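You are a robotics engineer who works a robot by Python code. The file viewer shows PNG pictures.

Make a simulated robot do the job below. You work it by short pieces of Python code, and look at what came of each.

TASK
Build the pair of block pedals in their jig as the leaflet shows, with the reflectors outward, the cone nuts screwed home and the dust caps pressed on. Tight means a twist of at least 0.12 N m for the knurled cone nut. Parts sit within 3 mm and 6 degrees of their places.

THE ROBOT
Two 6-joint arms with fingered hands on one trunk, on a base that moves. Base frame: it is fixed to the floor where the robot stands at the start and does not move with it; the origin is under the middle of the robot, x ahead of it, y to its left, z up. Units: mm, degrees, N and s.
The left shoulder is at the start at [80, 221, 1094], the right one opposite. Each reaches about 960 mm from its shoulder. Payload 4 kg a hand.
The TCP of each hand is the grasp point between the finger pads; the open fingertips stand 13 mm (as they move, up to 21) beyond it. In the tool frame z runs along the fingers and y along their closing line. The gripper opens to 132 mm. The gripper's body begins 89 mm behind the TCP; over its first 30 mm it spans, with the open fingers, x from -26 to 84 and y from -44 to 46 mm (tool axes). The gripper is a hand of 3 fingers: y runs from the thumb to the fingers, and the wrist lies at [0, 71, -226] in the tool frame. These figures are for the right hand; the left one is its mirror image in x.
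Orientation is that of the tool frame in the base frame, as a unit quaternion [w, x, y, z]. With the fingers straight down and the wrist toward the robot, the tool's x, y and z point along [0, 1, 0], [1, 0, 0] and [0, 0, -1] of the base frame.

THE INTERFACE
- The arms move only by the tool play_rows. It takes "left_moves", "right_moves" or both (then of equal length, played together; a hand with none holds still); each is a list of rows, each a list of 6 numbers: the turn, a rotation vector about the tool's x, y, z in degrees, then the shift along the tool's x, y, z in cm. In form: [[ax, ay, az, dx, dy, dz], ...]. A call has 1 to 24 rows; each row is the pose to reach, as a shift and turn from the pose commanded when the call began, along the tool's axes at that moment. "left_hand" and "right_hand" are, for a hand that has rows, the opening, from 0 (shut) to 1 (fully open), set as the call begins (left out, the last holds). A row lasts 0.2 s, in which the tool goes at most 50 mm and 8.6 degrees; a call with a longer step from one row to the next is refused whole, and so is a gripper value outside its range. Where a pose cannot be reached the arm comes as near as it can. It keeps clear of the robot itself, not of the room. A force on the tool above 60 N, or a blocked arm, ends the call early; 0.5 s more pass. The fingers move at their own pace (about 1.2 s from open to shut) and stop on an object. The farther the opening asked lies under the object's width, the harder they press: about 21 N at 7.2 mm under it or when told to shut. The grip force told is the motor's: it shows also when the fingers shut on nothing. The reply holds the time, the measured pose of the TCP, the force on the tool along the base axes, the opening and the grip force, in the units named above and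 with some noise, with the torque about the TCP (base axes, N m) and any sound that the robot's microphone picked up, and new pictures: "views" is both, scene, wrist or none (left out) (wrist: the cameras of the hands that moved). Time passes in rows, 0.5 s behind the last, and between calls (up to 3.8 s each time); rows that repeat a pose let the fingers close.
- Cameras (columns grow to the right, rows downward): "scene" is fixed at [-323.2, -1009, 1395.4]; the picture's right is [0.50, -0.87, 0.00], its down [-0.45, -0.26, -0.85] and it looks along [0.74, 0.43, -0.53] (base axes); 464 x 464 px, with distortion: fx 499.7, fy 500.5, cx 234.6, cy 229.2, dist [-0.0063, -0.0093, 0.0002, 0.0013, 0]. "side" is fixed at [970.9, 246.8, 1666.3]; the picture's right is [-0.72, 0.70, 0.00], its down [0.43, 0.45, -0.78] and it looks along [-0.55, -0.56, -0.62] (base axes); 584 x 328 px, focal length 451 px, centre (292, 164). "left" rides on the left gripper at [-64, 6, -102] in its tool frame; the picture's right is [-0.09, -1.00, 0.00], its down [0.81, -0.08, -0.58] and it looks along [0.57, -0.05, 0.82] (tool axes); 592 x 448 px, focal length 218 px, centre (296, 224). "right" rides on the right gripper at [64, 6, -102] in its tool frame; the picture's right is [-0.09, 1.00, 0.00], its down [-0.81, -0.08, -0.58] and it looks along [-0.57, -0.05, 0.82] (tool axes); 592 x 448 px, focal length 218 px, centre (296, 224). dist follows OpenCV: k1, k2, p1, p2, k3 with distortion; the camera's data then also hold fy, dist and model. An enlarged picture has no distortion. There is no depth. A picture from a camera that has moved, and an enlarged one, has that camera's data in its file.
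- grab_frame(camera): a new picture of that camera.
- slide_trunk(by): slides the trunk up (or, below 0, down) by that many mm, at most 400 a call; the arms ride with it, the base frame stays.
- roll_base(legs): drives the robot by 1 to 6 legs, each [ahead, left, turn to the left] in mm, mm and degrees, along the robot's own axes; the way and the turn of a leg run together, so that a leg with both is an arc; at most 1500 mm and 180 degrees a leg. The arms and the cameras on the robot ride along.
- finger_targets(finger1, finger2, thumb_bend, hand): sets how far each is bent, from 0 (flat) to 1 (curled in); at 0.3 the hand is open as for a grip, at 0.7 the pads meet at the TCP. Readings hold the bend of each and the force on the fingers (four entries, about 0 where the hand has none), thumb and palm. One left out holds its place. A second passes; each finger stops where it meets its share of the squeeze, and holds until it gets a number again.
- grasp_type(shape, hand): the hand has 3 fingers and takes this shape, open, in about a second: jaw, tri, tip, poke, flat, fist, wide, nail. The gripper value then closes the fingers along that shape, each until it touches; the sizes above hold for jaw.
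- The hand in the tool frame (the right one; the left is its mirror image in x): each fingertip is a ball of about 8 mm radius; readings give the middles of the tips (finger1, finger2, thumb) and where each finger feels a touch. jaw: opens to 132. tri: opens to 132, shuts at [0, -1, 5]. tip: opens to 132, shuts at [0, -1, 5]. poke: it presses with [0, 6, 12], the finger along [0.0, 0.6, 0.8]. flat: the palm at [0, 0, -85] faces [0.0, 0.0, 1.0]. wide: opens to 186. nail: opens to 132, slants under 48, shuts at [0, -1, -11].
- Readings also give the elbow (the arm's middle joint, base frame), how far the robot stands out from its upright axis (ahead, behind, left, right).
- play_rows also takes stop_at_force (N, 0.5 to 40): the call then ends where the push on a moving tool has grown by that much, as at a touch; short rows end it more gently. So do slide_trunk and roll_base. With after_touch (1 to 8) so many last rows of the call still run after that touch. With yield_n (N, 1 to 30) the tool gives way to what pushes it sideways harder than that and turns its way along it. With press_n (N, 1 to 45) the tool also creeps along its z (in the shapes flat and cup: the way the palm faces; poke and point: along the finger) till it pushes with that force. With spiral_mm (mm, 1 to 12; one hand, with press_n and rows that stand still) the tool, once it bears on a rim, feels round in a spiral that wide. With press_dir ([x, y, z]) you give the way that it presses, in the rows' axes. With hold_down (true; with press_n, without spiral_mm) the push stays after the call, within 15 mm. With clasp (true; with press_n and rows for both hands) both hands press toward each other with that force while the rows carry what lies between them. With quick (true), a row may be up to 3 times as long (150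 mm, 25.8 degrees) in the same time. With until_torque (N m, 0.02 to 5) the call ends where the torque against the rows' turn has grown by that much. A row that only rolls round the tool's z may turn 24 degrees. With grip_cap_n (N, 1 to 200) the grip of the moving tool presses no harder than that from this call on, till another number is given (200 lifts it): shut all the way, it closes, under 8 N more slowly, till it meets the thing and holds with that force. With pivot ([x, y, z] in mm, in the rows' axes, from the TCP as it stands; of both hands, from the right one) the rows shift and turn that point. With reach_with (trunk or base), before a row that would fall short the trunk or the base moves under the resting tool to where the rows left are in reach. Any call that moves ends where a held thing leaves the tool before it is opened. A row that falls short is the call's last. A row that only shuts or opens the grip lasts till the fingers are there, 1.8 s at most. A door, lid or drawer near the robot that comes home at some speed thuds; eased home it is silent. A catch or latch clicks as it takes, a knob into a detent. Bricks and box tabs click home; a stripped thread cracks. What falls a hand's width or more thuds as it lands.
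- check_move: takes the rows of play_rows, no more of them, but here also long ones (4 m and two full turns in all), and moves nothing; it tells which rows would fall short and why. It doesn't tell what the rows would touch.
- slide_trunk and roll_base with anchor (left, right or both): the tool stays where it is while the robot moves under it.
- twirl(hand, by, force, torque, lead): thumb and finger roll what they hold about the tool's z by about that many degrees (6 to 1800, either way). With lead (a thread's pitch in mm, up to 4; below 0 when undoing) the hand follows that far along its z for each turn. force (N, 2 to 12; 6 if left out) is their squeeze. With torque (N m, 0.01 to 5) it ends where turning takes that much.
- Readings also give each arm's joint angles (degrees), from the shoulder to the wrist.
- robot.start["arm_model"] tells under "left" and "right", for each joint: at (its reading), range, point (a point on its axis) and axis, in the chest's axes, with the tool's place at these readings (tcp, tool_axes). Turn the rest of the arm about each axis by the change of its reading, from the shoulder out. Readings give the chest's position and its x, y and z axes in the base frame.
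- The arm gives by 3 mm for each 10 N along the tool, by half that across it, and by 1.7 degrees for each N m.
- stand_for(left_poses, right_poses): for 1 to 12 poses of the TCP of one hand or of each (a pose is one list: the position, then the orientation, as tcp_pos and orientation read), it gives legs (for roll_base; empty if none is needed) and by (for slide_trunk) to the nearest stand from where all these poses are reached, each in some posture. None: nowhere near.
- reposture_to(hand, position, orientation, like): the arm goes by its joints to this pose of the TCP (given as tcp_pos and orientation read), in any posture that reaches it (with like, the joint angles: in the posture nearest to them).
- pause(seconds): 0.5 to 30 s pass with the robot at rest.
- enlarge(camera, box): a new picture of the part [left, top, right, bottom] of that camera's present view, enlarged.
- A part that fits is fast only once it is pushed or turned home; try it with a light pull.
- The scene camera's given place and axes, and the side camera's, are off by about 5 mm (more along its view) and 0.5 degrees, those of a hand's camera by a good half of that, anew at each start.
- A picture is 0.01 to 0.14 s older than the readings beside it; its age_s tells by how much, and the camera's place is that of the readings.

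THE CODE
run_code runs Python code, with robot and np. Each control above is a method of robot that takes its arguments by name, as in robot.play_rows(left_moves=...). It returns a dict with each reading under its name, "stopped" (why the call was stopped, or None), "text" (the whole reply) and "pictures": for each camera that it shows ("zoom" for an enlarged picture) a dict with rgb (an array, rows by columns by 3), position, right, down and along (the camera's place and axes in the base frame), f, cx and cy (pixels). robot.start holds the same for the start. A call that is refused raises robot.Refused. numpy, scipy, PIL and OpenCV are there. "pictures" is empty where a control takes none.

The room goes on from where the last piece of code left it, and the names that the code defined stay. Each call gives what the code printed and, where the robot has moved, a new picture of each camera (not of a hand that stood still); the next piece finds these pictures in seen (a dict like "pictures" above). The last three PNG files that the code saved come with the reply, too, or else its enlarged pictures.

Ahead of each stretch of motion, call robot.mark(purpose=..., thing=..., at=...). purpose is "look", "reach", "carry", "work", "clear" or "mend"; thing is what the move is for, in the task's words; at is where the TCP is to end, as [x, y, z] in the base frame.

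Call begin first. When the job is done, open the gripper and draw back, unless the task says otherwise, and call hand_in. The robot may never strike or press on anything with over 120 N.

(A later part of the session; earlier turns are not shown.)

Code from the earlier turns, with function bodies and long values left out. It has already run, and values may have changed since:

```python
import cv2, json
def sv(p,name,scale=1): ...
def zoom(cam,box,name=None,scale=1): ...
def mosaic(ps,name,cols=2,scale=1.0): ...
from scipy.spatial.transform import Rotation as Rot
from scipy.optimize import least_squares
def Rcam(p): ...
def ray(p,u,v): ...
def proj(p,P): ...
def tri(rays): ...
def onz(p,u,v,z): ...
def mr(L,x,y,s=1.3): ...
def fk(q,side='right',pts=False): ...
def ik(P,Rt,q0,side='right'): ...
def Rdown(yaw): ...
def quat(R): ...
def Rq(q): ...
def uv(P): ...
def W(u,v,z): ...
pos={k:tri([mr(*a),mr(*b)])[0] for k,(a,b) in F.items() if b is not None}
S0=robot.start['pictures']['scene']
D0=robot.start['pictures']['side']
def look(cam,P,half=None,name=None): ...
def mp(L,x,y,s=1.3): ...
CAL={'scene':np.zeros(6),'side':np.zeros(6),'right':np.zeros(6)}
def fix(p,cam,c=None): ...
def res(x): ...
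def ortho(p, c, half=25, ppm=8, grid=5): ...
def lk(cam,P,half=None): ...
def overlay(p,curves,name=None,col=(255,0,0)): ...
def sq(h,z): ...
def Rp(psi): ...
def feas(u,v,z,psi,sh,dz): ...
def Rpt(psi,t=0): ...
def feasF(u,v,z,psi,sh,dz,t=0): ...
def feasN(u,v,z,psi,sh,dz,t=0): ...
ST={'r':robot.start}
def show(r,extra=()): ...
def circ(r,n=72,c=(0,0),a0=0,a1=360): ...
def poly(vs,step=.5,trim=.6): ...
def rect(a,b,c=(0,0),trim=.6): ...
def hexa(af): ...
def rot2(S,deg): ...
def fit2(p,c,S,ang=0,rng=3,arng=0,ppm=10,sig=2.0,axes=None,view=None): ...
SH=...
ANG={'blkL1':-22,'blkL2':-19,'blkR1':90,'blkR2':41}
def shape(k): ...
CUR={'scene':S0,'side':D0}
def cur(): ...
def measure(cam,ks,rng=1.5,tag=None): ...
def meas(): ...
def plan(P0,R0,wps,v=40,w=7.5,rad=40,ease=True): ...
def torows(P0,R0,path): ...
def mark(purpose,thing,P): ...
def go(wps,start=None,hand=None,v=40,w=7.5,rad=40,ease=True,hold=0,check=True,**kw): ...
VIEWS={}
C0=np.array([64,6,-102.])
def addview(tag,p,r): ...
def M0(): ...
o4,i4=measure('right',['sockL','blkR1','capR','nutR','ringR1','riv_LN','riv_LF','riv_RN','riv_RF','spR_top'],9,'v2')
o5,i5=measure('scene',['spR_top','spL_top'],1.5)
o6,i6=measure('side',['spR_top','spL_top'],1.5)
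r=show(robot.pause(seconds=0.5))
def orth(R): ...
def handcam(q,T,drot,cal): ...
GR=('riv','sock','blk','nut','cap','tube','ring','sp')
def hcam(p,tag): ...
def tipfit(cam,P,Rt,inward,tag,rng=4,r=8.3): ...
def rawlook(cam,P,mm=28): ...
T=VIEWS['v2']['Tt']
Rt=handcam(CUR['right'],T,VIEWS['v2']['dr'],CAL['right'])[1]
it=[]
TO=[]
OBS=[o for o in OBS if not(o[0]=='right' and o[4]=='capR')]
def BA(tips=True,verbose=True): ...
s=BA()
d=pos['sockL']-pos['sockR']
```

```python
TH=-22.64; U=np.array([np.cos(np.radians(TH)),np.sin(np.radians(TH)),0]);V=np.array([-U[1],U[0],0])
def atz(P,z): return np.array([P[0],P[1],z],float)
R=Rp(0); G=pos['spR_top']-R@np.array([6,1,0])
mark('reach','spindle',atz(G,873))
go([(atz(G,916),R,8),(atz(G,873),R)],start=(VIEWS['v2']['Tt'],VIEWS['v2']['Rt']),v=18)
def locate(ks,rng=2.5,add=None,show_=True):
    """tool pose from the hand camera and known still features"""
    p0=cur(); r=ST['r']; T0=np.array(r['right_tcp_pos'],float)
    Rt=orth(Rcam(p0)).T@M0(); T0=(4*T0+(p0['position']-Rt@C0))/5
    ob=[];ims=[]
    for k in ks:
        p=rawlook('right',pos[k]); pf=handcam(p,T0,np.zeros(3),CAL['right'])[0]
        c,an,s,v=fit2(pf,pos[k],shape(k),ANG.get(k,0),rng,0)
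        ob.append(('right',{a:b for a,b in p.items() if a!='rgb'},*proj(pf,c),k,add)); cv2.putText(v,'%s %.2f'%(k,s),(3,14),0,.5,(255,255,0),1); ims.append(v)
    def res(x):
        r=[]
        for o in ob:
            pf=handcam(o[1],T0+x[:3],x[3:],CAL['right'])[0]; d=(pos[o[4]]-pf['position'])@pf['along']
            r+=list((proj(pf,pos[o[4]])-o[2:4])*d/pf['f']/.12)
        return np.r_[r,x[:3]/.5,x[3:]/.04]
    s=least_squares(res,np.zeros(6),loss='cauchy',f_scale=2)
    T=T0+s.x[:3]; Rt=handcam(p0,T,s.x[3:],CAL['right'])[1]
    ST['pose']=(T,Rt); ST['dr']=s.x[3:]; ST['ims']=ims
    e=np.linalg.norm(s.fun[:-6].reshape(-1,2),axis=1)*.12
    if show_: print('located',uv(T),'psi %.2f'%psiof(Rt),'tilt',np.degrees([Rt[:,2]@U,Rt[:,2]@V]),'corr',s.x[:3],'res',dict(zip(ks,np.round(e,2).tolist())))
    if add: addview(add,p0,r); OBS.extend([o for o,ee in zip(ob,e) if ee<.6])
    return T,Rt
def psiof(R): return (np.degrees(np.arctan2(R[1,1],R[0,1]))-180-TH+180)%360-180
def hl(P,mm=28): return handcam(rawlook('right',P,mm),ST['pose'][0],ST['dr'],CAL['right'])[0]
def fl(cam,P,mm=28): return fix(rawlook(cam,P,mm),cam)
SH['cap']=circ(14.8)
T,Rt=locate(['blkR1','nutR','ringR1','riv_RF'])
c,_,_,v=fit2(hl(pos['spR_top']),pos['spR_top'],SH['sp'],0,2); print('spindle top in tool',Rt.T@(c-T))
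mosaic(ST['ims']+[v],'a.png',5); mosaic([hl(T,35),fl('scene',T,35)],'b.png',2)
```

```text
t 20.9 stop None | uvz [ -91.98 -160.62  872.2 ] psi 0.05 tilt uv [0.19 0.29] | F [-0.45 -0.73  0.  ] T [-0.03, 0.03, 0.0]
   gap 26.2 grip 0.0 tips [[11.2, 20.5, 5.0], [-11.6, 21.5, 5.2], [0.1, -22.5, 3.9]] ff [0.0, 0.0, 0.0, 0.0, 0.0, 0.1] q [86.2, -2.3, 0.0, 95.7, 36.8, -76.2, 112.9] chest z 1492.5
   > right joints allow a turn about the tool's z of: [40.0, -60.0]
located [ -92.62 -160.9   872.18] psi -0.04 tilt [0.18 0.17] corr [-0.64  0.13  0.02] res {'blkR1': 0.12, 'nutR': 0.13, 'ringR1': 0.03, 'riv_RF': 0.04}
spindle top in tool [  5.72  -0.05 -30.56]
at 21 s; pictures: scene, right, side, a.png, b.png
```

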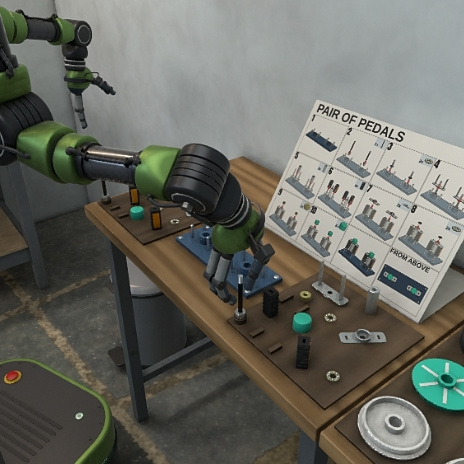

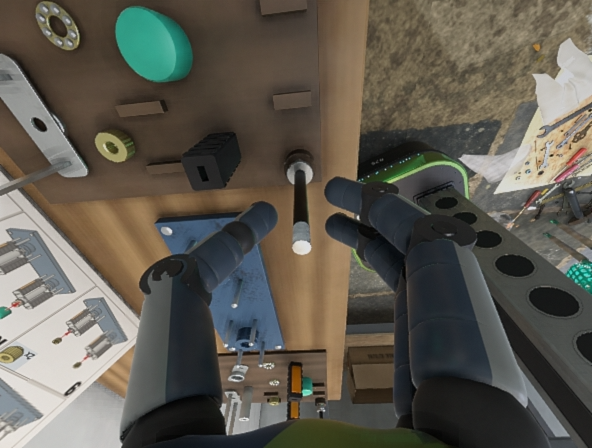

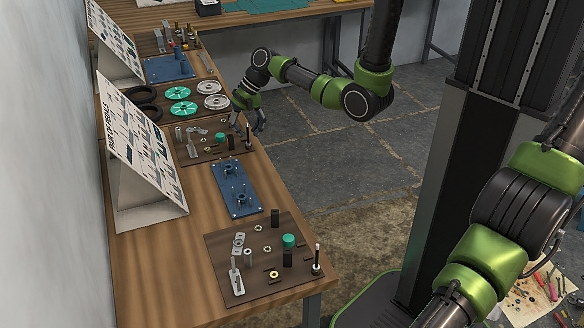

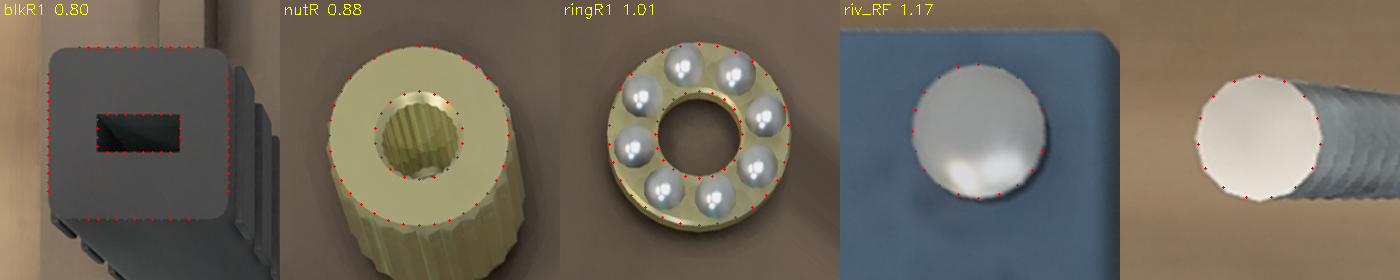

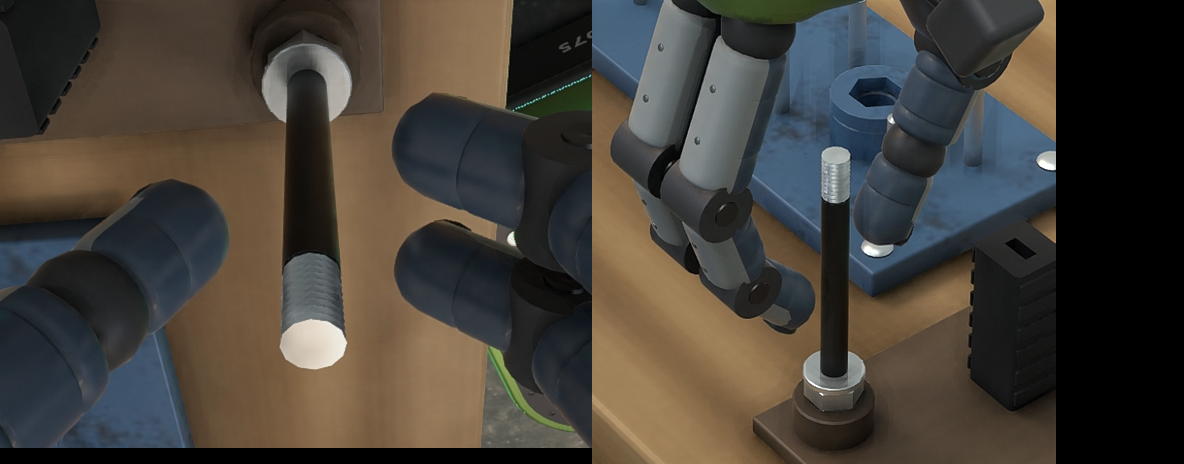

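```python
Z=[[0,0,0,0,0,0]]
r=show(robot.play_rows(right_moves=Z*2,right_hand=0.0,grip_cap_n=10))
T,Rt=locate(['blkR1','nutR','ringR1','riv_RF'])
def gon(r,n): a=np.radians(360/n*np.arange(n)); return poly(np.c_[np.cos(a),np.sin(a)]*r,step=.25,trim=.3)
SH['sp']=gon(4.05,12)
c,an,_,v=fit2(hl(pos['spR_top'],12),pos['spR_top'],SH['sp'],0,3,15,ppm=25); print('spindle top in tool',Rt.T@(c-T),an,uv(c))
mosaic([hl(T,35),fl('scene',T,35),v,look('scene',atz(c,822),13)],'b.png',2)
```

```text
t 22.9 stop None | uvz [ -92.07 -160.66  872.2 ] psi 0.05 tilt uv [0.22 0.13] | F [-0.16 -0.39  0.2 ] T [-0.04, 0.01, 0.04]
   gap 0.9 grip 10.3 tips [[11.6, 7.5, 6.3], [-12.4, 2.3, 3.6], [0.1, -6.9, 3.1]] ff [7.5, 0.0, 0.0, 0.0, 8.0, 0.0] q [86.1, -2.3, 0.0, 95.7, 36.7, -76.1, 112.9] chest z 1492.5
   > right_mean force: [-0.27, -0.06, 0.29]
   > right_touch: [[9.3, 3.7, 5.0], -, [2.2, -2.2, 2.6]]
   > right joints allow a turn about the tool's z of: [40.0, -60.0]
located [ -92.68 -161.    872.13] psi -0.05 tilt [0.14 0.13] corr [-0.64  0.06 -0.05] res {'blkR1': 0.12, 'nutR': 0.14, 'ringR1': 0.03, 'riv_RF': 0.05}
spindle top in tool [  5.11   1.71 -30.61] -11.237971095914311 [ -94.47 -166.18  902.72]
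at 23 s; pictures: scene, right, side, b.png
```

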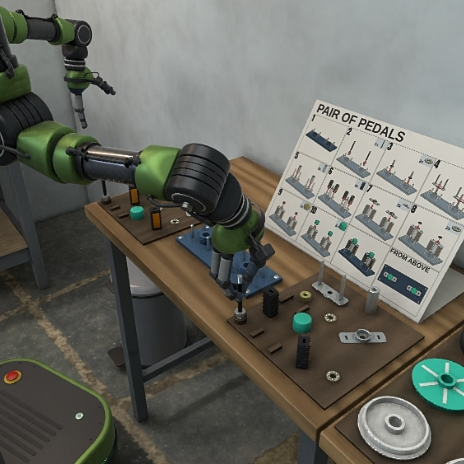

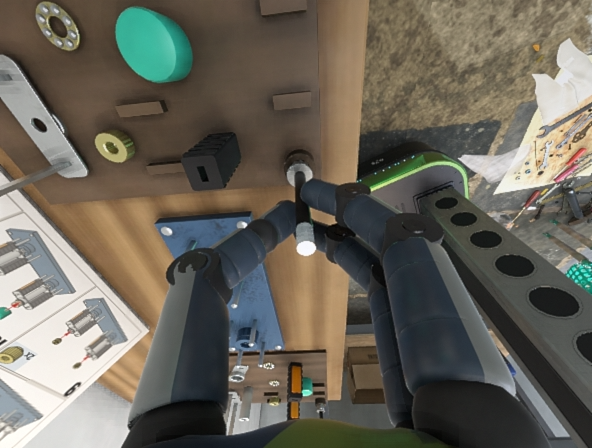

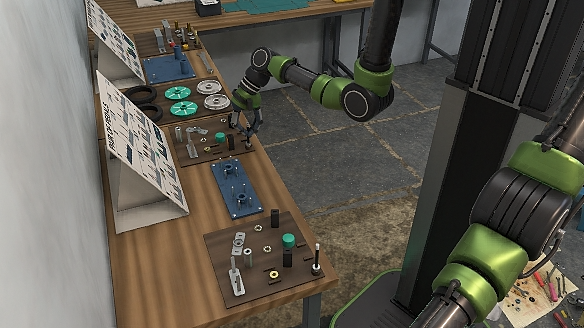

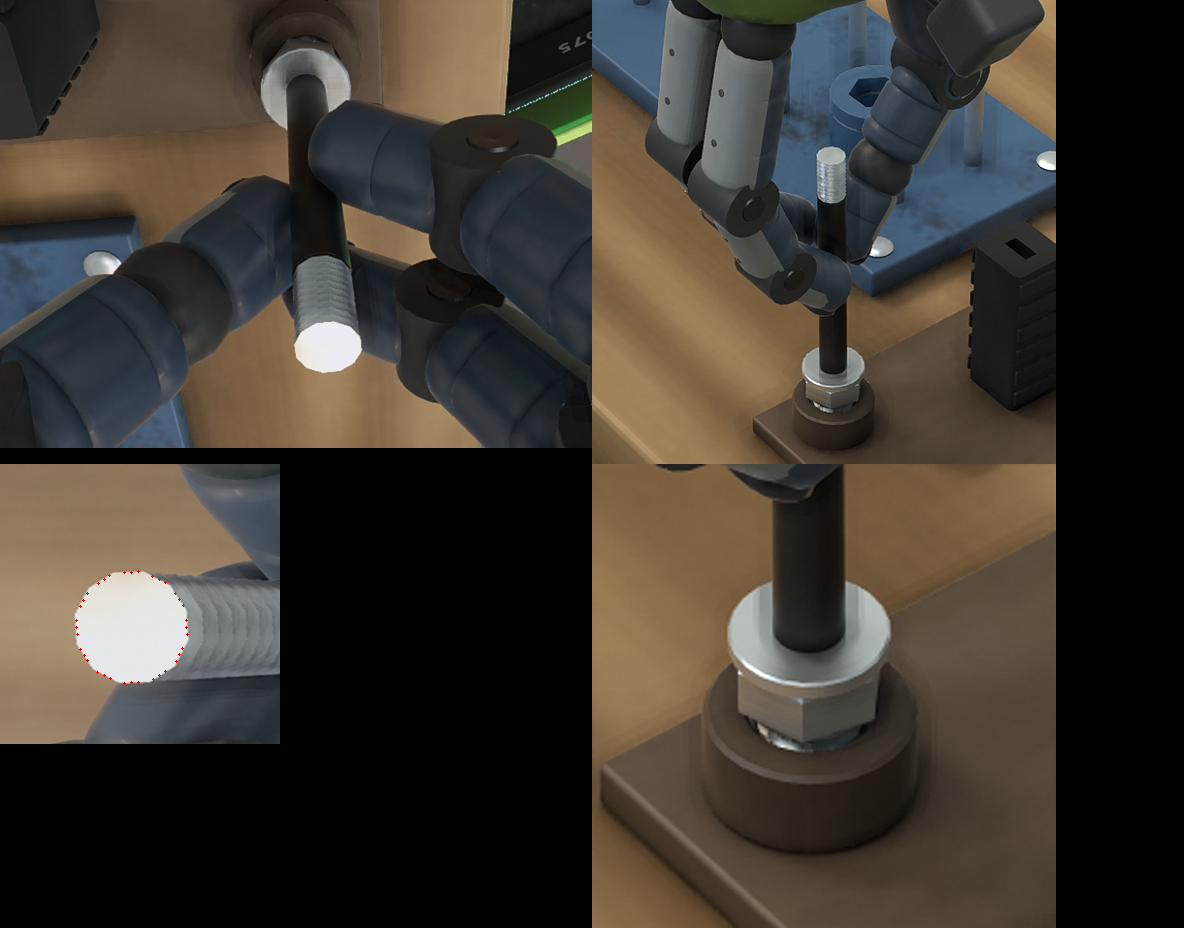

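```python
T,Rt=ST['pose']; off=np.array([5.7,0.8,0]); R=Rp(-18)
G=pos['sockR']-R@off
mark('carry','spindle',atz(G,872))
go([(atz(T,922),Rt,22),(atz(G,922),R,18),(atz(G,898),R)],start=(T,Rt),v=22,w=5)
T,Rt=locate(['riv_RF','riv_RN','sockL','blkR1'])
mosaic([hl(T+[0,0,-30],45),fl('scene',T+[0,0,-30],50),fl('side',T+[0,0,-30],50),look('scene',atz(pos['sockR'],840),14)],'b.png',2)
```

```text
t 25.6 stop None | uvz [  2.6  -63.96 900.9 ] psi -18.07 tilt uv [0.15 0.33] | F [-0.01  0.54  0.  ] T [0.0, -0.02, 0.02]
   gap 0.0 grip 9.7 tips [[11.6, 7.5, 6.3], [-12.4, 2.3, 3.6], [0.1, -6.9, 3.1]] ff [7.4, 0.0, 0.1, 0.1, 8.1, 0.0] q [61.3, -6.9, 0.0, 105.1, 15.5, -60.8, 156.4] chest z 1492.5
   > right_touch: [[7.5, 3.3, 4.9], -, [3.2, -3.1, 3.9]]
   > right joints allow a turn about the tool's z of: [10.0, -90.0]
located [  3.14 -64.33 899.29] psi -18.12 tilt [0.19 0.22] corr [ 0.3  -0.18 -1.03] res {'riv_RF': 0.07, 'riv_RN': 0.02, 'sockL': 0.06, 'blkR1': 3.61}
at 26 s; pictures: scene, right, side, b.png
```

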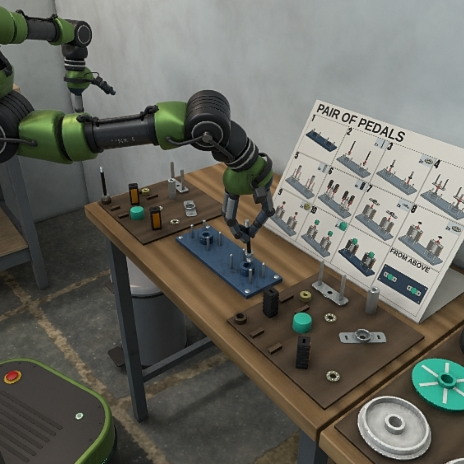

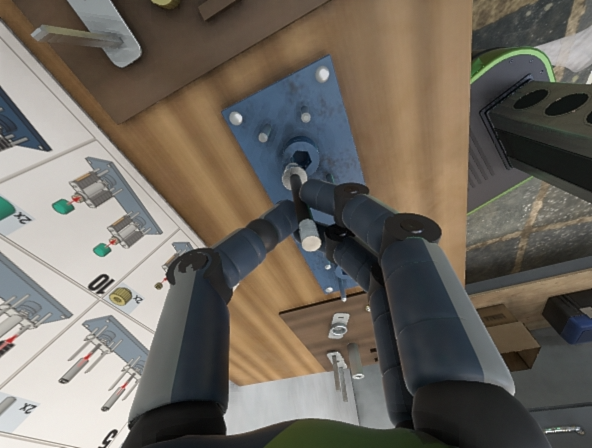

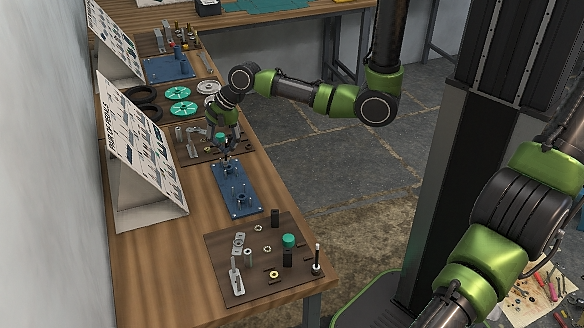

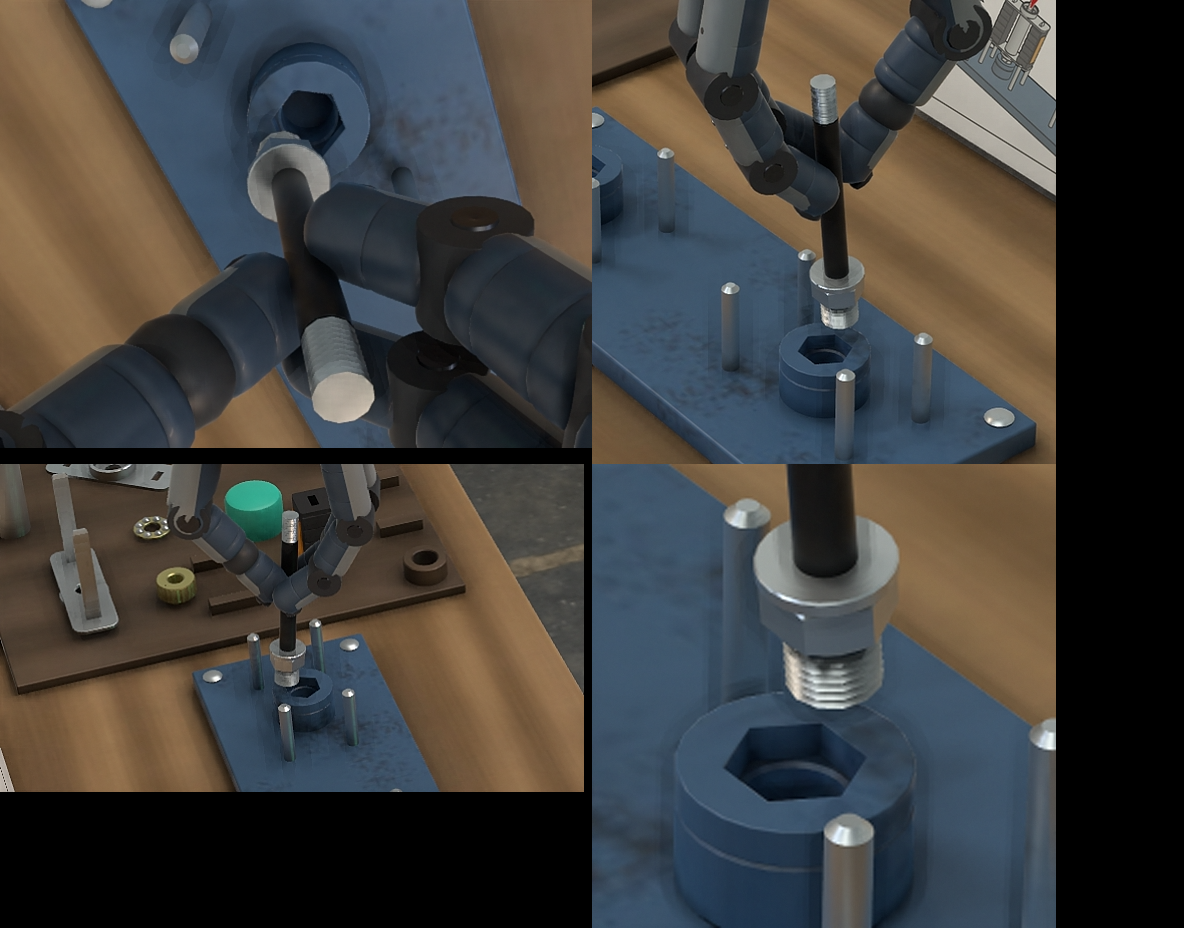

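```python
def pic(cam,P,mm=20): return hl(P,mm) if cam=='right' else fl(cam,P,mm)
def axes_of(ax):
    ax=np.array(ax,float)/np.linalg.norm(ax); e1=U-ax*(U@ax); e1/=np.linalg.norm(e1); return e1,np.cross(ax,e1)
def tri_fit(P0,S,ax=(0,0,1),cams=('right','scene','side'),rng=3,ang=0,arng=0,ppm=10,it=2,starts=None):
    P=np.array(P0,float); ps={c:pic(c,P,np.abs(S[:,:2]).max()+rng+6) for c in cams}
    for i in range(it):
        rays=[];ims=[];ans=[];scs=[]
        for c in cams:
            q,an,s,v=fit2(ps[c],P,S,ang,rng if i==0 else min(rng,1.2),arng,ppm=ppm,axes=axes_of(ax)); d=q-ps[c]['position']; rays.append((ps[c]['position'],d/np.linalg.norm(d))); ims.append(v);ans.append(round(float(an),1));scs.append(round(float(s),2))
        P,e=tri(rays)
    print('  fit',uv(P),'miss',np.round(e,2),'ang',ans,'score',scs)
    return P,ims,ans
ph=hl(T+[0,0,-30],45);ps_=fl('scene',T+[0,0,-30],50);pd=fl('side',T+[0,0,-30],50)
top0,e=tri([ray(ph,343,393),ray(ps_,823-592,81),ray(pd,291,517-464)]);print(uv(top0),e)
col0,e=tri([ray(ph,289,182),ray(ps_,837-592,272),ray(pd,288,654-464)]);print(uv(col0),e)
ax=top0-col0; ax/=np.linalg.norm(ax)
top,i1,a1=tri_fit(top0,circ(4,36),ax,rng=1.5); col,i2,_=tri_fit(col0,circ(9,60),ax,rng=1.5)
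ax=top-col; print('len',np.linalg.norm(ax)); ax/=np.linalg.norm(ax); print('lean uv',np.degrees([ax@U,ax@V]))
c,an,_,v=fit2(hl(top,12),top,SH['sp'],0,1,15,ppm=25,axes=axes_of(ax)); print('12gon',an)
mosaic(i1+i2+[v],'a.png',4)
```

```text
[ -3.11 -70.14 929.32] [0.37516167917553256, 0.7187310203183936, 0.5373663386067075]
[  6.19 -67.34 852.2 ] [0.8174253071709243, 1.1448988107862925, 0.8136846393328465]
  fit [ -3.32 -70.63 930.21] miss [0.09 0.01 0.1 ] ang [0.0, 0.0, 0.0] score [1.18, 0.73, 1.03]
  fit [  5.61 -68.42 854.42] miss [0.08 0.08 0.04] ang [0.0, 0.0, 0.0] score [0.79, 0.82, 0.61]
len 76.34435633077287
lean uv [-6.7  -1.66]
12gon -1.1770294969926698
at 26 s; pictures: a.png
```

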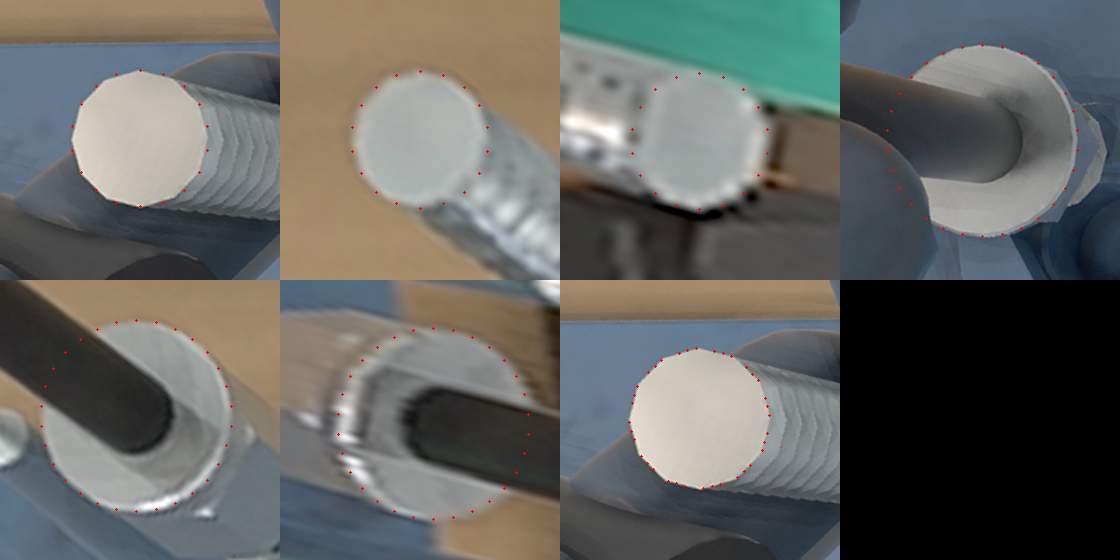

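```python
def align(ax,yaw=0):
    """world rotation that stands ax upright and then turns by yaw"""
    ax=np.array(ax)/np.linalg.norm(ax); c=np.cross(ax,[0,0,1.]); s=np.linalg.norm(c)
    Q=Rot.from_rotvec(c/s*np.arcsin(s)) if s>1e-9 else Rot.identity()
    return (Rot.from_euler('z',yaw,degrees=True)*Q).as_matrix()
def pose_for(T,Rt,Pnow,Q,Pgoal): return np.array(Pgoal)+Q@(T-Pnow),Q@Rt
Q=align(ax,1.2); G,R=pose_for(T,Rt,col,Q,atz(pos['sockR'],851))
go([(G,R)],start=(T,Rt),v=6,w=3)
def spindle(T,Rt,inh):
    top0=T+Rt@inh[0]; col0=T+Rt@inh[1]; ax=top0-col0
    top,i1,_=tri_fit(top0,circ(4,36),ax,rng=2); col,i2,_=tri_fit(col0,circ(9,60),ax,rng=2.5)
    ax=top-col; L=np.linalg.norm(ax); ax/=L
    c,an,_,v=fit2(hl(top,12),top,SH['sp'],0,1,15,ppm=25,axes=axes_of(ax)); print('len %.1f'%L,'lean uv',np.degrees([ax@U,ax@V]),'12gon %.1f'%an)
    mosaic(i1+i2+[v],'a.png',4); return top,col,ax,an
inh=[Rt.T@(top-T),Rt.T@(col-T)]; print(inh)
T,Rt=locate(['riv_RF','riv_RN','sockL','riv_LN'])
top,col,ax,an=spindle(T,Rt,inh)
mosaic([hl(T+[0,0,-45],30),look('scene',atz(pos['sockR'],838),14)],'b.png',2)
```

```text
t 27.0 stop None | uvz [  1.51 -65.5  894.8 ] psi -17.13 tilt uv [-6.56 -1.62] | F [-0.55 -0.23 -0.8 ] T [0.02, -0.02, 0.0]
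   gap 0.0 grip 10.4 tips [[11.6, 7.5, 6.3], [-12.4, 2.3, 3.6], [0.1, -6.9, 3.1]] ff [7.4, 0.1, 0.0, 0.0, 8.2, 0.0] q [58.0, -4.4, 0.0, 102.8, 8.5, -64.8, 158.9] chest z 1492.5
   > right_touch: [[7.6, 2.6, 4.6], -, [2.4, -2.3, 4.3]]
   > right joints allow a turn about the tool's z of: [10.0, -90.0]
[array([  7.85,   4.11, -30.97]), array([ 3.33, -3.53, 44.86])]
located [  1.85 -65.07 894.69] psi -17.23 tilt [-6.63 -1.7 ] corr [ 0.25  0.07 -0.18] res {'riv_RF': 0.03, 'riv_RN': 0.05, 'sockL': 0.13, 'riv_LN': 1.83}
  fit [ -0.87 -70.34 926.31] miss [0.14 0.09 0.08] ang [0.0, 0.0, 0.0] score [0.9, 0.66, 0.78]
  fit [ -0.85 -70.68 850.  ] miss [0.05 0.01 0.04] ang [0.0, 0.0, 0.0] score [0.77, 0.84, 0.87]
len 76.3 lean uv [-0.01  0.25] 12gon -0.4
at 27 s; pictures: scene, right, side, a.png, b.png
```

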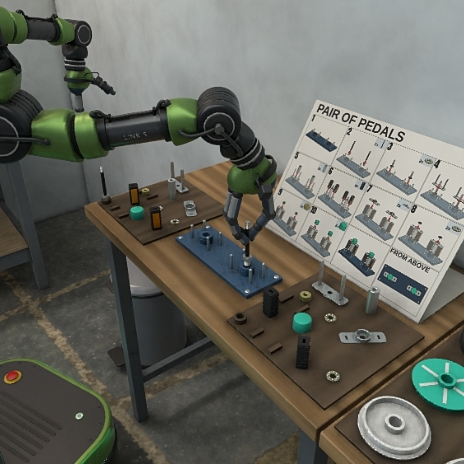

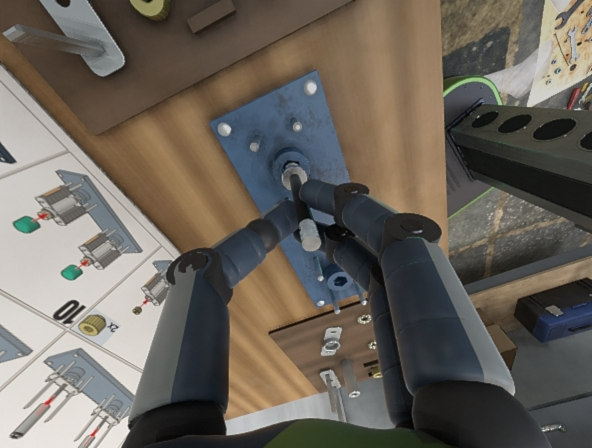

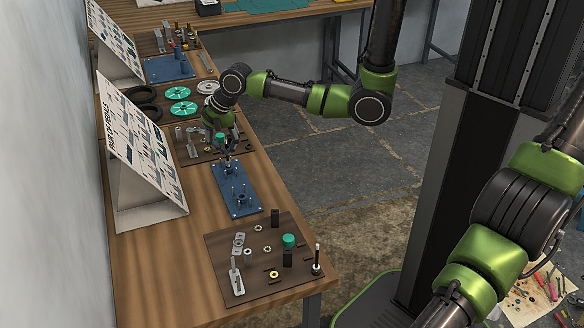

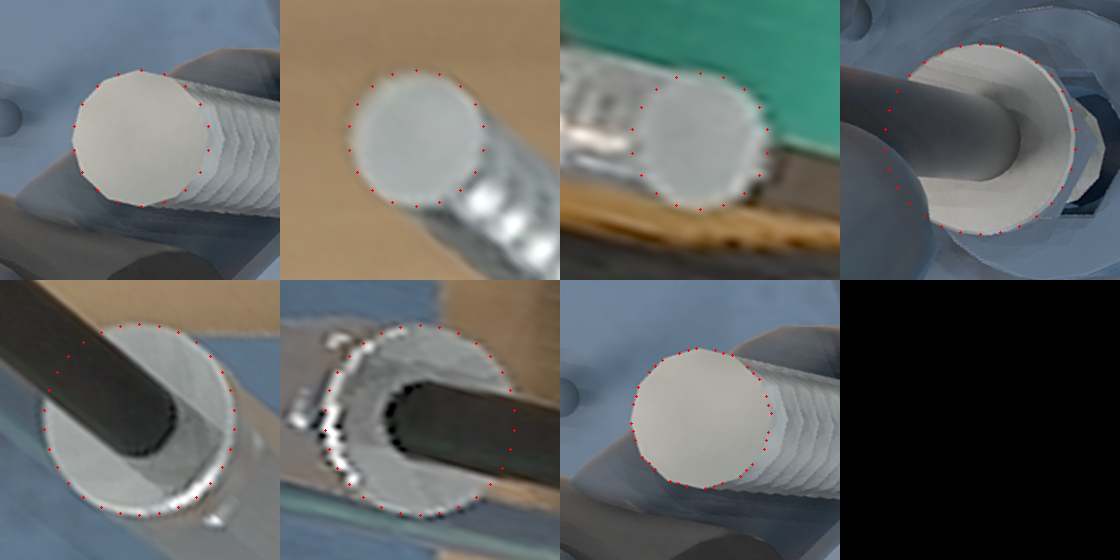

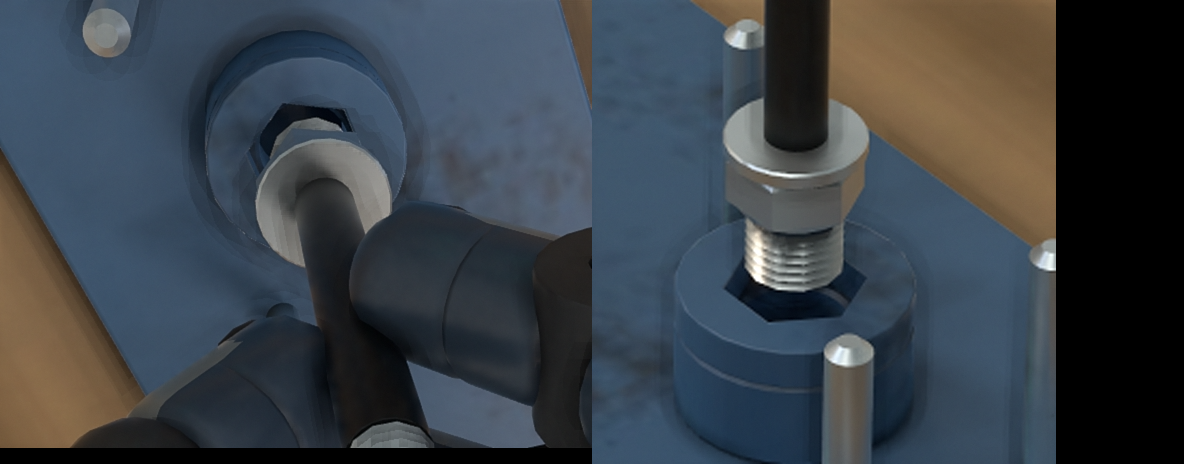

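```python
d=pos['sockR']-col; d[2]=0
mark('carry','spindle',T+d+[0,0,-21])
go([(T+d+[0,0,-3],Rt,1),(T+d+[0,0,-22],Rt)],start=(T,Rt),v=4,ease=False,stop_at_force=4)
T,Rt=locate(['riv_RF','riv_RN','sockL'])
top,col,ax,an=spindle(T,Rt,inh)
mosaic([hl(T+[0,0,-45],30),look('scene',atz(pos['sockR'],832),14)],'b.png',2)
```

```text
t 29.0 stop stopped in row 6 (right hand): the force on the tool changed by as much as was asked; the commanded pose now lies on the row's line, as far along as the tool got | uvz [  2.95 -65.33 875.9 ] psi -17.14 tilt uv [-6.64 -1.71] | F [-0.05  0.63  2.4 ] T [0.01, 0.01, -0.01]
   gap 0.6 grip 9.8 tips [[12.2, 8.2, 4.4], [-12.4, 2.3, 3.6], [0.1, -6.9, 3.1]] ff [8.5, 0.0, 0.0, 0.0, 9.7, 0.0] q [58.0, -4.4, 0.0, 99.5, 8.7, -61.6, 158.4] chest z 1492.7
   > right_touch: [[8.2, 3.2, 5.4], -, [2.8, -3.2, 4.3]]
   > right joints allow a turn about the tool's z of: [10.0, -100.0]
   > stopped in row 6 (right hand): the force on the tool changed by as much as was asked; the commanded pose now lies on the row's line, as far along as the tool got
located [  2.64 -65.5  875.35] psi -17.20 tilt [-6.56 -1.67] corr [-0.56 -0.05 -0.43] res {'riv_RF': 0.07, 'riv_RN': 0.03, 'sockL': 0.09}
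  fit [  0.11 -71.49 907.69] miss [0.2  0.17 0.1 ] ang [0.0, 0.0, 0.0] score [0.81, 0.55, 0.76]
  fit [ -0.07 -70.21 831.47] miss [0.09 0.08 0.04] ang [0.0, 0.0, 0.0] score [0.91, 0.97, 1.05]
len 76.2 lean uv [ 0.13 -0.96] 12gon -0.4
at 29 s; pictures: scene, right, side, a.png, b.png
```

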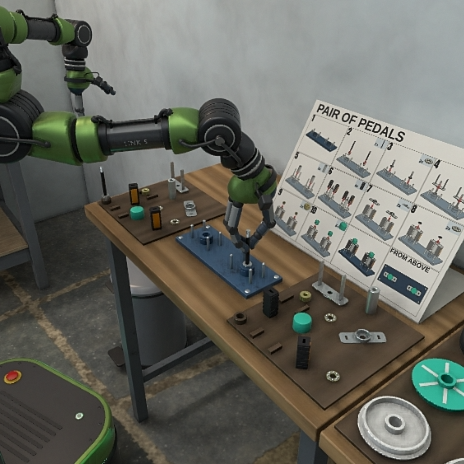

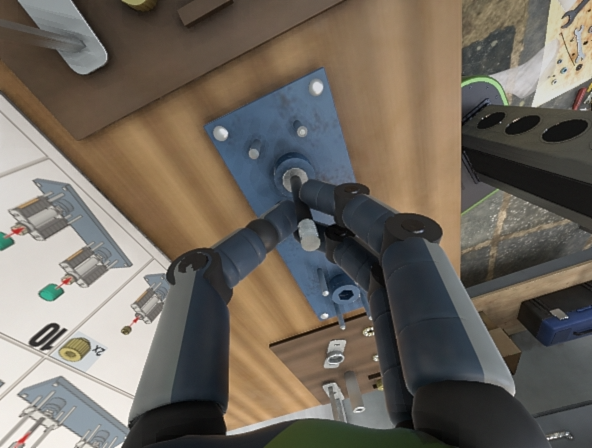

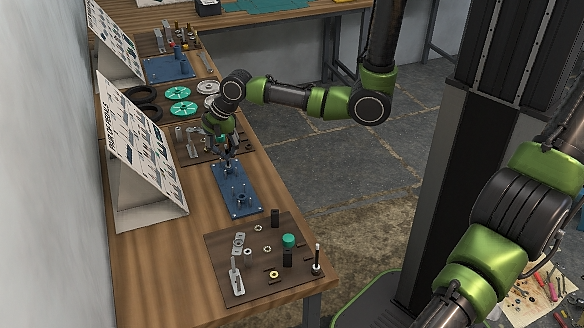

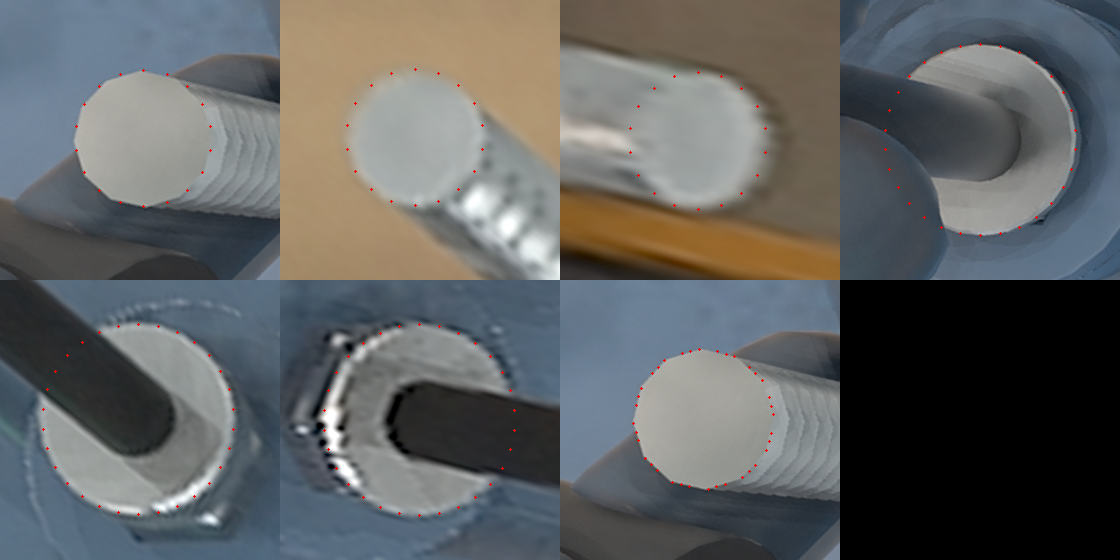

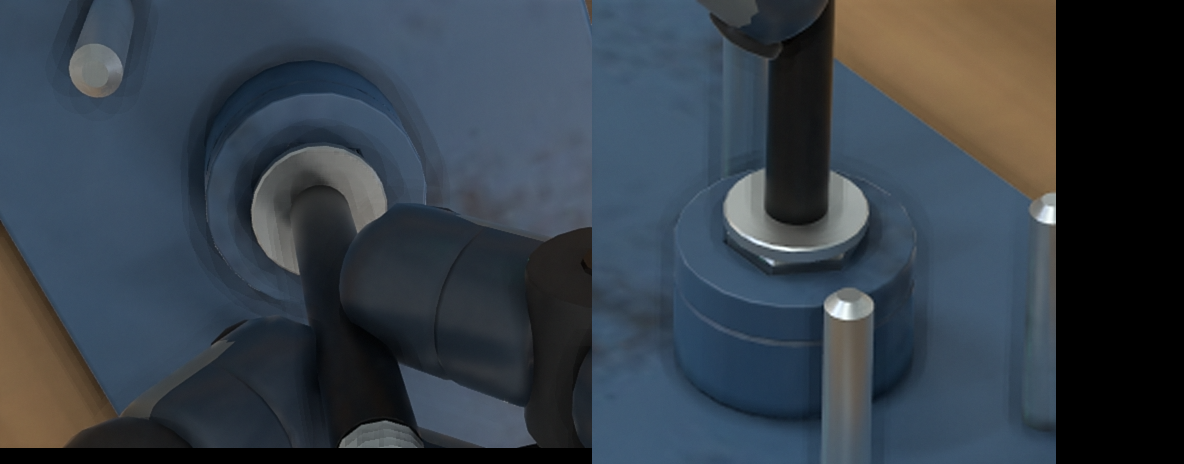

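```python
def go(wps,start=None,hand=None,v=40,w=7.5,rad=40,ease=True,hold=0,pre=0,check=True,**kw):
    P0,R0=meas() if start is None else start
    path=[(P0,R0)]*pre+plan(P0,R0,wps,v,w,rad,ease); path+= [path[-1]]*hold
    if check:
        idx=np.unique(np.round(np.linspace(0,len(path)-1,min(24,len(path)))).astype(int))
        c=robot.check_move(right_moves=torows(P0,R0,[path[i] for i in idx]))
        if 'every row is in reach' not in c['text']: raise RuntimeError('check_move: '+c['text'])
    if len(path)>24: print('rows',len(path))
    while path:
        n=len(path) if len(path)<=24 else min(24,len(path)-4)
        a=dict(right_moves=torows(P0,R0,path[:n]),**kw)
        if hand is not None: a['right_hand']=float(hand)
        r=show(robot.play_rows(**a)); hand=None
        P0,R0=path[n-1]; path=path[n:]
        if r['stopped']: break
    return r
INH_SP=[Rt.T@(top-T),Rt.T@(col-T)]
R=Rp(65); G=pos['spL_top']-R@np.array([5.8,-0.3,0])
mark('reach','spindle',atz(G,873))
go([(atz(T,950),Rp(-10),25),(atz(G,950),R,25),(atz(G,873),R)],start=(T,Rt),hand=0.2,pre=1,v=38)
T,Rt=locate(['blkL1','nutL','capL','ringL2'])
c,an,_,v=fit2(hl(pos['spL_top'],12),pos['spL_top'],SH['sp'],0,3,15,ppm=25); print('spindle top in tool',Rt.T@(c-T),an,uv(c))
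mosaic(ST['ims']+[v],'a.png',5); mosaic([hl(T,35),fl('side',T,35),look('scene',atz(pos['sockR'],832),14)],'b.png',3)
```

```text
Traceback (most recent call last):
  File "code30", line 20, in <module>
    go([(atz(T,950),Rp(-10),25),(atz(G,950),R,25),(atz(G,873),R)],start=(T,Rt),hand=0.2,pre=1,v=38)
    ~~^^^^^^^^^^^^^^^^^^^^^^^^^^^^^^^^^^^^^^^^^^^^^^^^^^^^^^^^^^^^^^^^^^^^^^^^^^^^^^^^^^^^^^^^^^^^^
  File "code30", line 7, in go
    if 'every row is in reach' not in c['text']: raise RuntimeError('check_move: '+c['text'])
                                                 ^^^^^^^^^^^^^^^^^^^^^^^^^^^^^^^^^^^^^^^^^^^^
RuntimeError: check_move: right hand would fall short: row 10, 11, 12, 13, 14, 15, 16, 17, 18, 19 (row 10: the arm would meet the robot's body; short by 20.0 mm and 3.0 degrees; another posture of the arm reaches the last pose; with reach_with the robot looks for a place from which the rows are in reach)
right fingertips at the last pose, as now bent (base frame): [[448.0, -210.0, 868.0], [436.0, -188.0, 870.0], [452.0, -190.0, 870.0]]
at 29 s; pictures: scene, side
```

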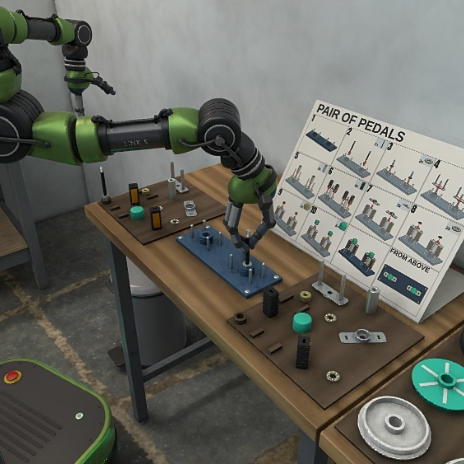

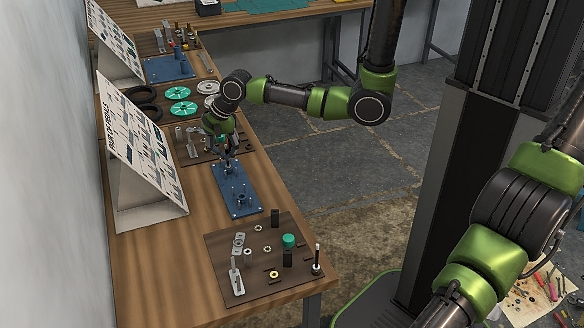

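```python
def chk(wps,start=None,n=22):
    P0,R0=meas() if start is None else start
    path=plan(P0,R0,wps,40,7.5,30,False); idx=np.unique(np.round(np.linspace(0,len(path)-1,min(n,len(path)))).astype(int))
    c=robot.check_move(right_moves=torows(P0,R0,[path[i] for i in idx])); return c['text'].split('\n')[0][:230]+' /%d'%len(idx)
def qof(P,R):
    ch=np.array(ST['r']['chest position']); best=None
    for q0 in ([40,10,0,70,25,-70,150],[60,35,0,30,35,-85,60],[10,0,0,70,15,-100,25]):
        q,e=ik(np.array(P)-ch,R,q0)
        if best is None or e<best[1]: best=(q,e)
        if e<.5: break
    return np.round(best[0]),round(best[1],1)
for psi in (65,80,95,110,125):
    R=Rp(psi); G=pos['spL_top']-R@np.array([5.8,-0.3,0])
    print(psi,qof(atz(G,935),R),qof(atz(G,873),R),chk([(atz(T,945),Rp(-10)),(W(10,180,945),Rp(psi*.65)),(atz(G,935),R),(atz(G,873),R)]))
for k,psi in (('ringL1',35),('ringL2',45),('capL',50),('capL',70),('nutL',55),('tubeL',45),('sockL',0)):
    R=Rp(psi);G=pos[k]
    print(k,psi,qof(atz(G,935),R),chk([(atz(T,945),Rp(-10)),(atz(G,945),R),(atz(G,815),R)]))
```

```text
65 (array([-12., -21.,   0., 122.,  21., -67., 148.]), np.float64(0.0)) (array([-12., -21.,   0., 112.,  23., -57., 143.]), np.float64(0.0)) every row is in reach /16
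80 (array([ -9., -19.,   0., 121.,  30., -75., 131.]), np.float64(0.0)) (array([ -9., -19.,   0., 111.,  32., -66., 125.]), np.float64(0.0)) every row is in reach /17
95 (array([ -6., -17.,   0., 119.,  36., -85., 116.]), np.float64(0.0)) (array([ -6., -17.,   0., 109.,  37., -77., 110.]), np.float64(0.0)) every row is in reach /19
110 (array([ -5., -14.,   0., 117.,  40., -95., 104.]), np.float64(0.0)) (array([ -5., -15.,   0., 107.,  40., -87.,  97.]), np.float64(0.0)) every row is in reach /20
125 (array([  -5.,  -11.,    0.,  115.,   41., -105.,   93.]), np.float64(0.0)) (array([ -5., -12.,   0., 105.,  40., -97.,  86.]), np.float64(0.0)) every row is in reach /22
ringL1 35 (array([ 28., -18.,   0., 120.,  26., -72., 138.]), np.float64(0.0)) every row is in reach /12
ringL2 45 (array([ 14., -16.,   0., 119.,  24., -70., 142.]), np.float64(0.0)) every row is in reach /13
capL 50 (array([ 13., -25.,   0., 125.,  26., -70., 137.]), np.float64(0.0)) right hand would fall short: row 9, 10, 11, 12, 13, 14 (row 9: the arm would meet the robot's body; short by 31.0 mm and 6.0 degrees; another posture of the arm reaches the last pose; with reach_with the robot looks for a place fr /14
capL 70 (array([ 17., -22.,   0., 123.,  36., -83., 117.]), np.float64(0.0)) every row is in reach /16
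nutL 55 (array([  0., -10.,   0., 113.,  22., -70., 146.]), np.float64(0.0)) every row is in reach /16
tubeL 45 (array([ 10.,  -7.,   0., 110.,  22., -70., 146.]), np.float64(0.0)) every row is in reach /14
sockL 0 (array([ 43., -16.,   0., 119.,  14., -65., 158.]), np.float64(0.0)) every row is in reach /8
at 29 s; pictures: scene, side
```

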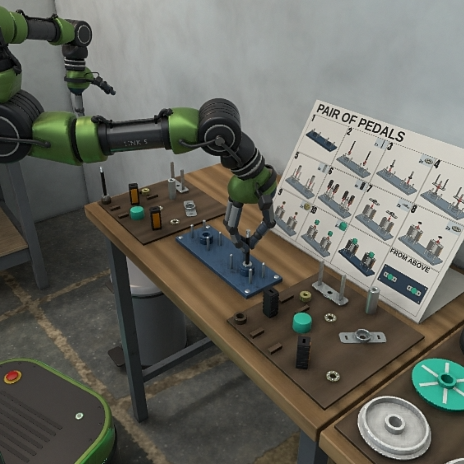

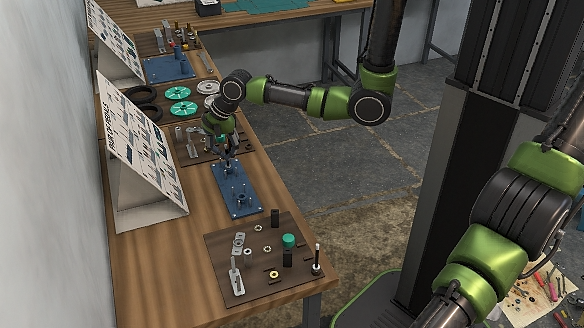

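```python
R=Rp(70); G=pos['spL_top']-R@np.array([5.8,-0.3,0])
mark('reach','spindle',atz(G,873))
go([(atz(T,950),Rp(-10),25),(W(15,190,948),Rp(45),100),(atz(G,945),R,25),(atz(G,873),R)],start=(T,Rt),hand=0.2,pre=1,v=38)
T,Rt=locate(['blkL1','nutL','capL','ringL2'])
c,an,_,v=fit2(hl(pos['spL_top'],12),pos['spL_top'],SH['sp'],0,3,15,ppm=25); print('spindle top in tool',Rt.T@(c-T),an,uv(c))
mosaic(ST['ims']+[v],'a.png',5); mosaic([hl(T,35),fl('side',T,35),look('scene',atz(pos['sockR'],832),14)],'b.png',3)
```

```text
t 34.9 stop None | uvz [-99.48 371.72 870.9 ] psi 70.29 tilt uv [-0.23 -0.01] | F [-0.43  0.25  0.6 ] T [0.02, -0.03, 0.0]
   gap 26.7 grip 0.0 tips [[12.3, 21.4, 5.0], [-11.4, 21.0, 5.0], [0.1, -21.9, 3.1]] ff [0.0, 0.0, 0.0, 0.0, 0.1, 0.0] q [-11.4, -20.5, 0.0, 111.9, 26.1, -60.1, 136.9] chest z 1492.3
   > right joints allow a turn about the tool's z of: [20.0, -80.0]
located [-99.43 371.99 873.11] psi 70.15 tilt [-0.05 -0.01] corr [-0.16  0.32  2.14] res {'blkL1': 0.15, 'nutL': 2.06, 'capL': 0.44, 'ringL2': 4.86}
spindle top in tool [  5.73   1.12 -29.62] 1.312284856168667 [-94.4  368.99 902.72]
at 35 s; pictures: scene, right, side, a.png, b.png
```

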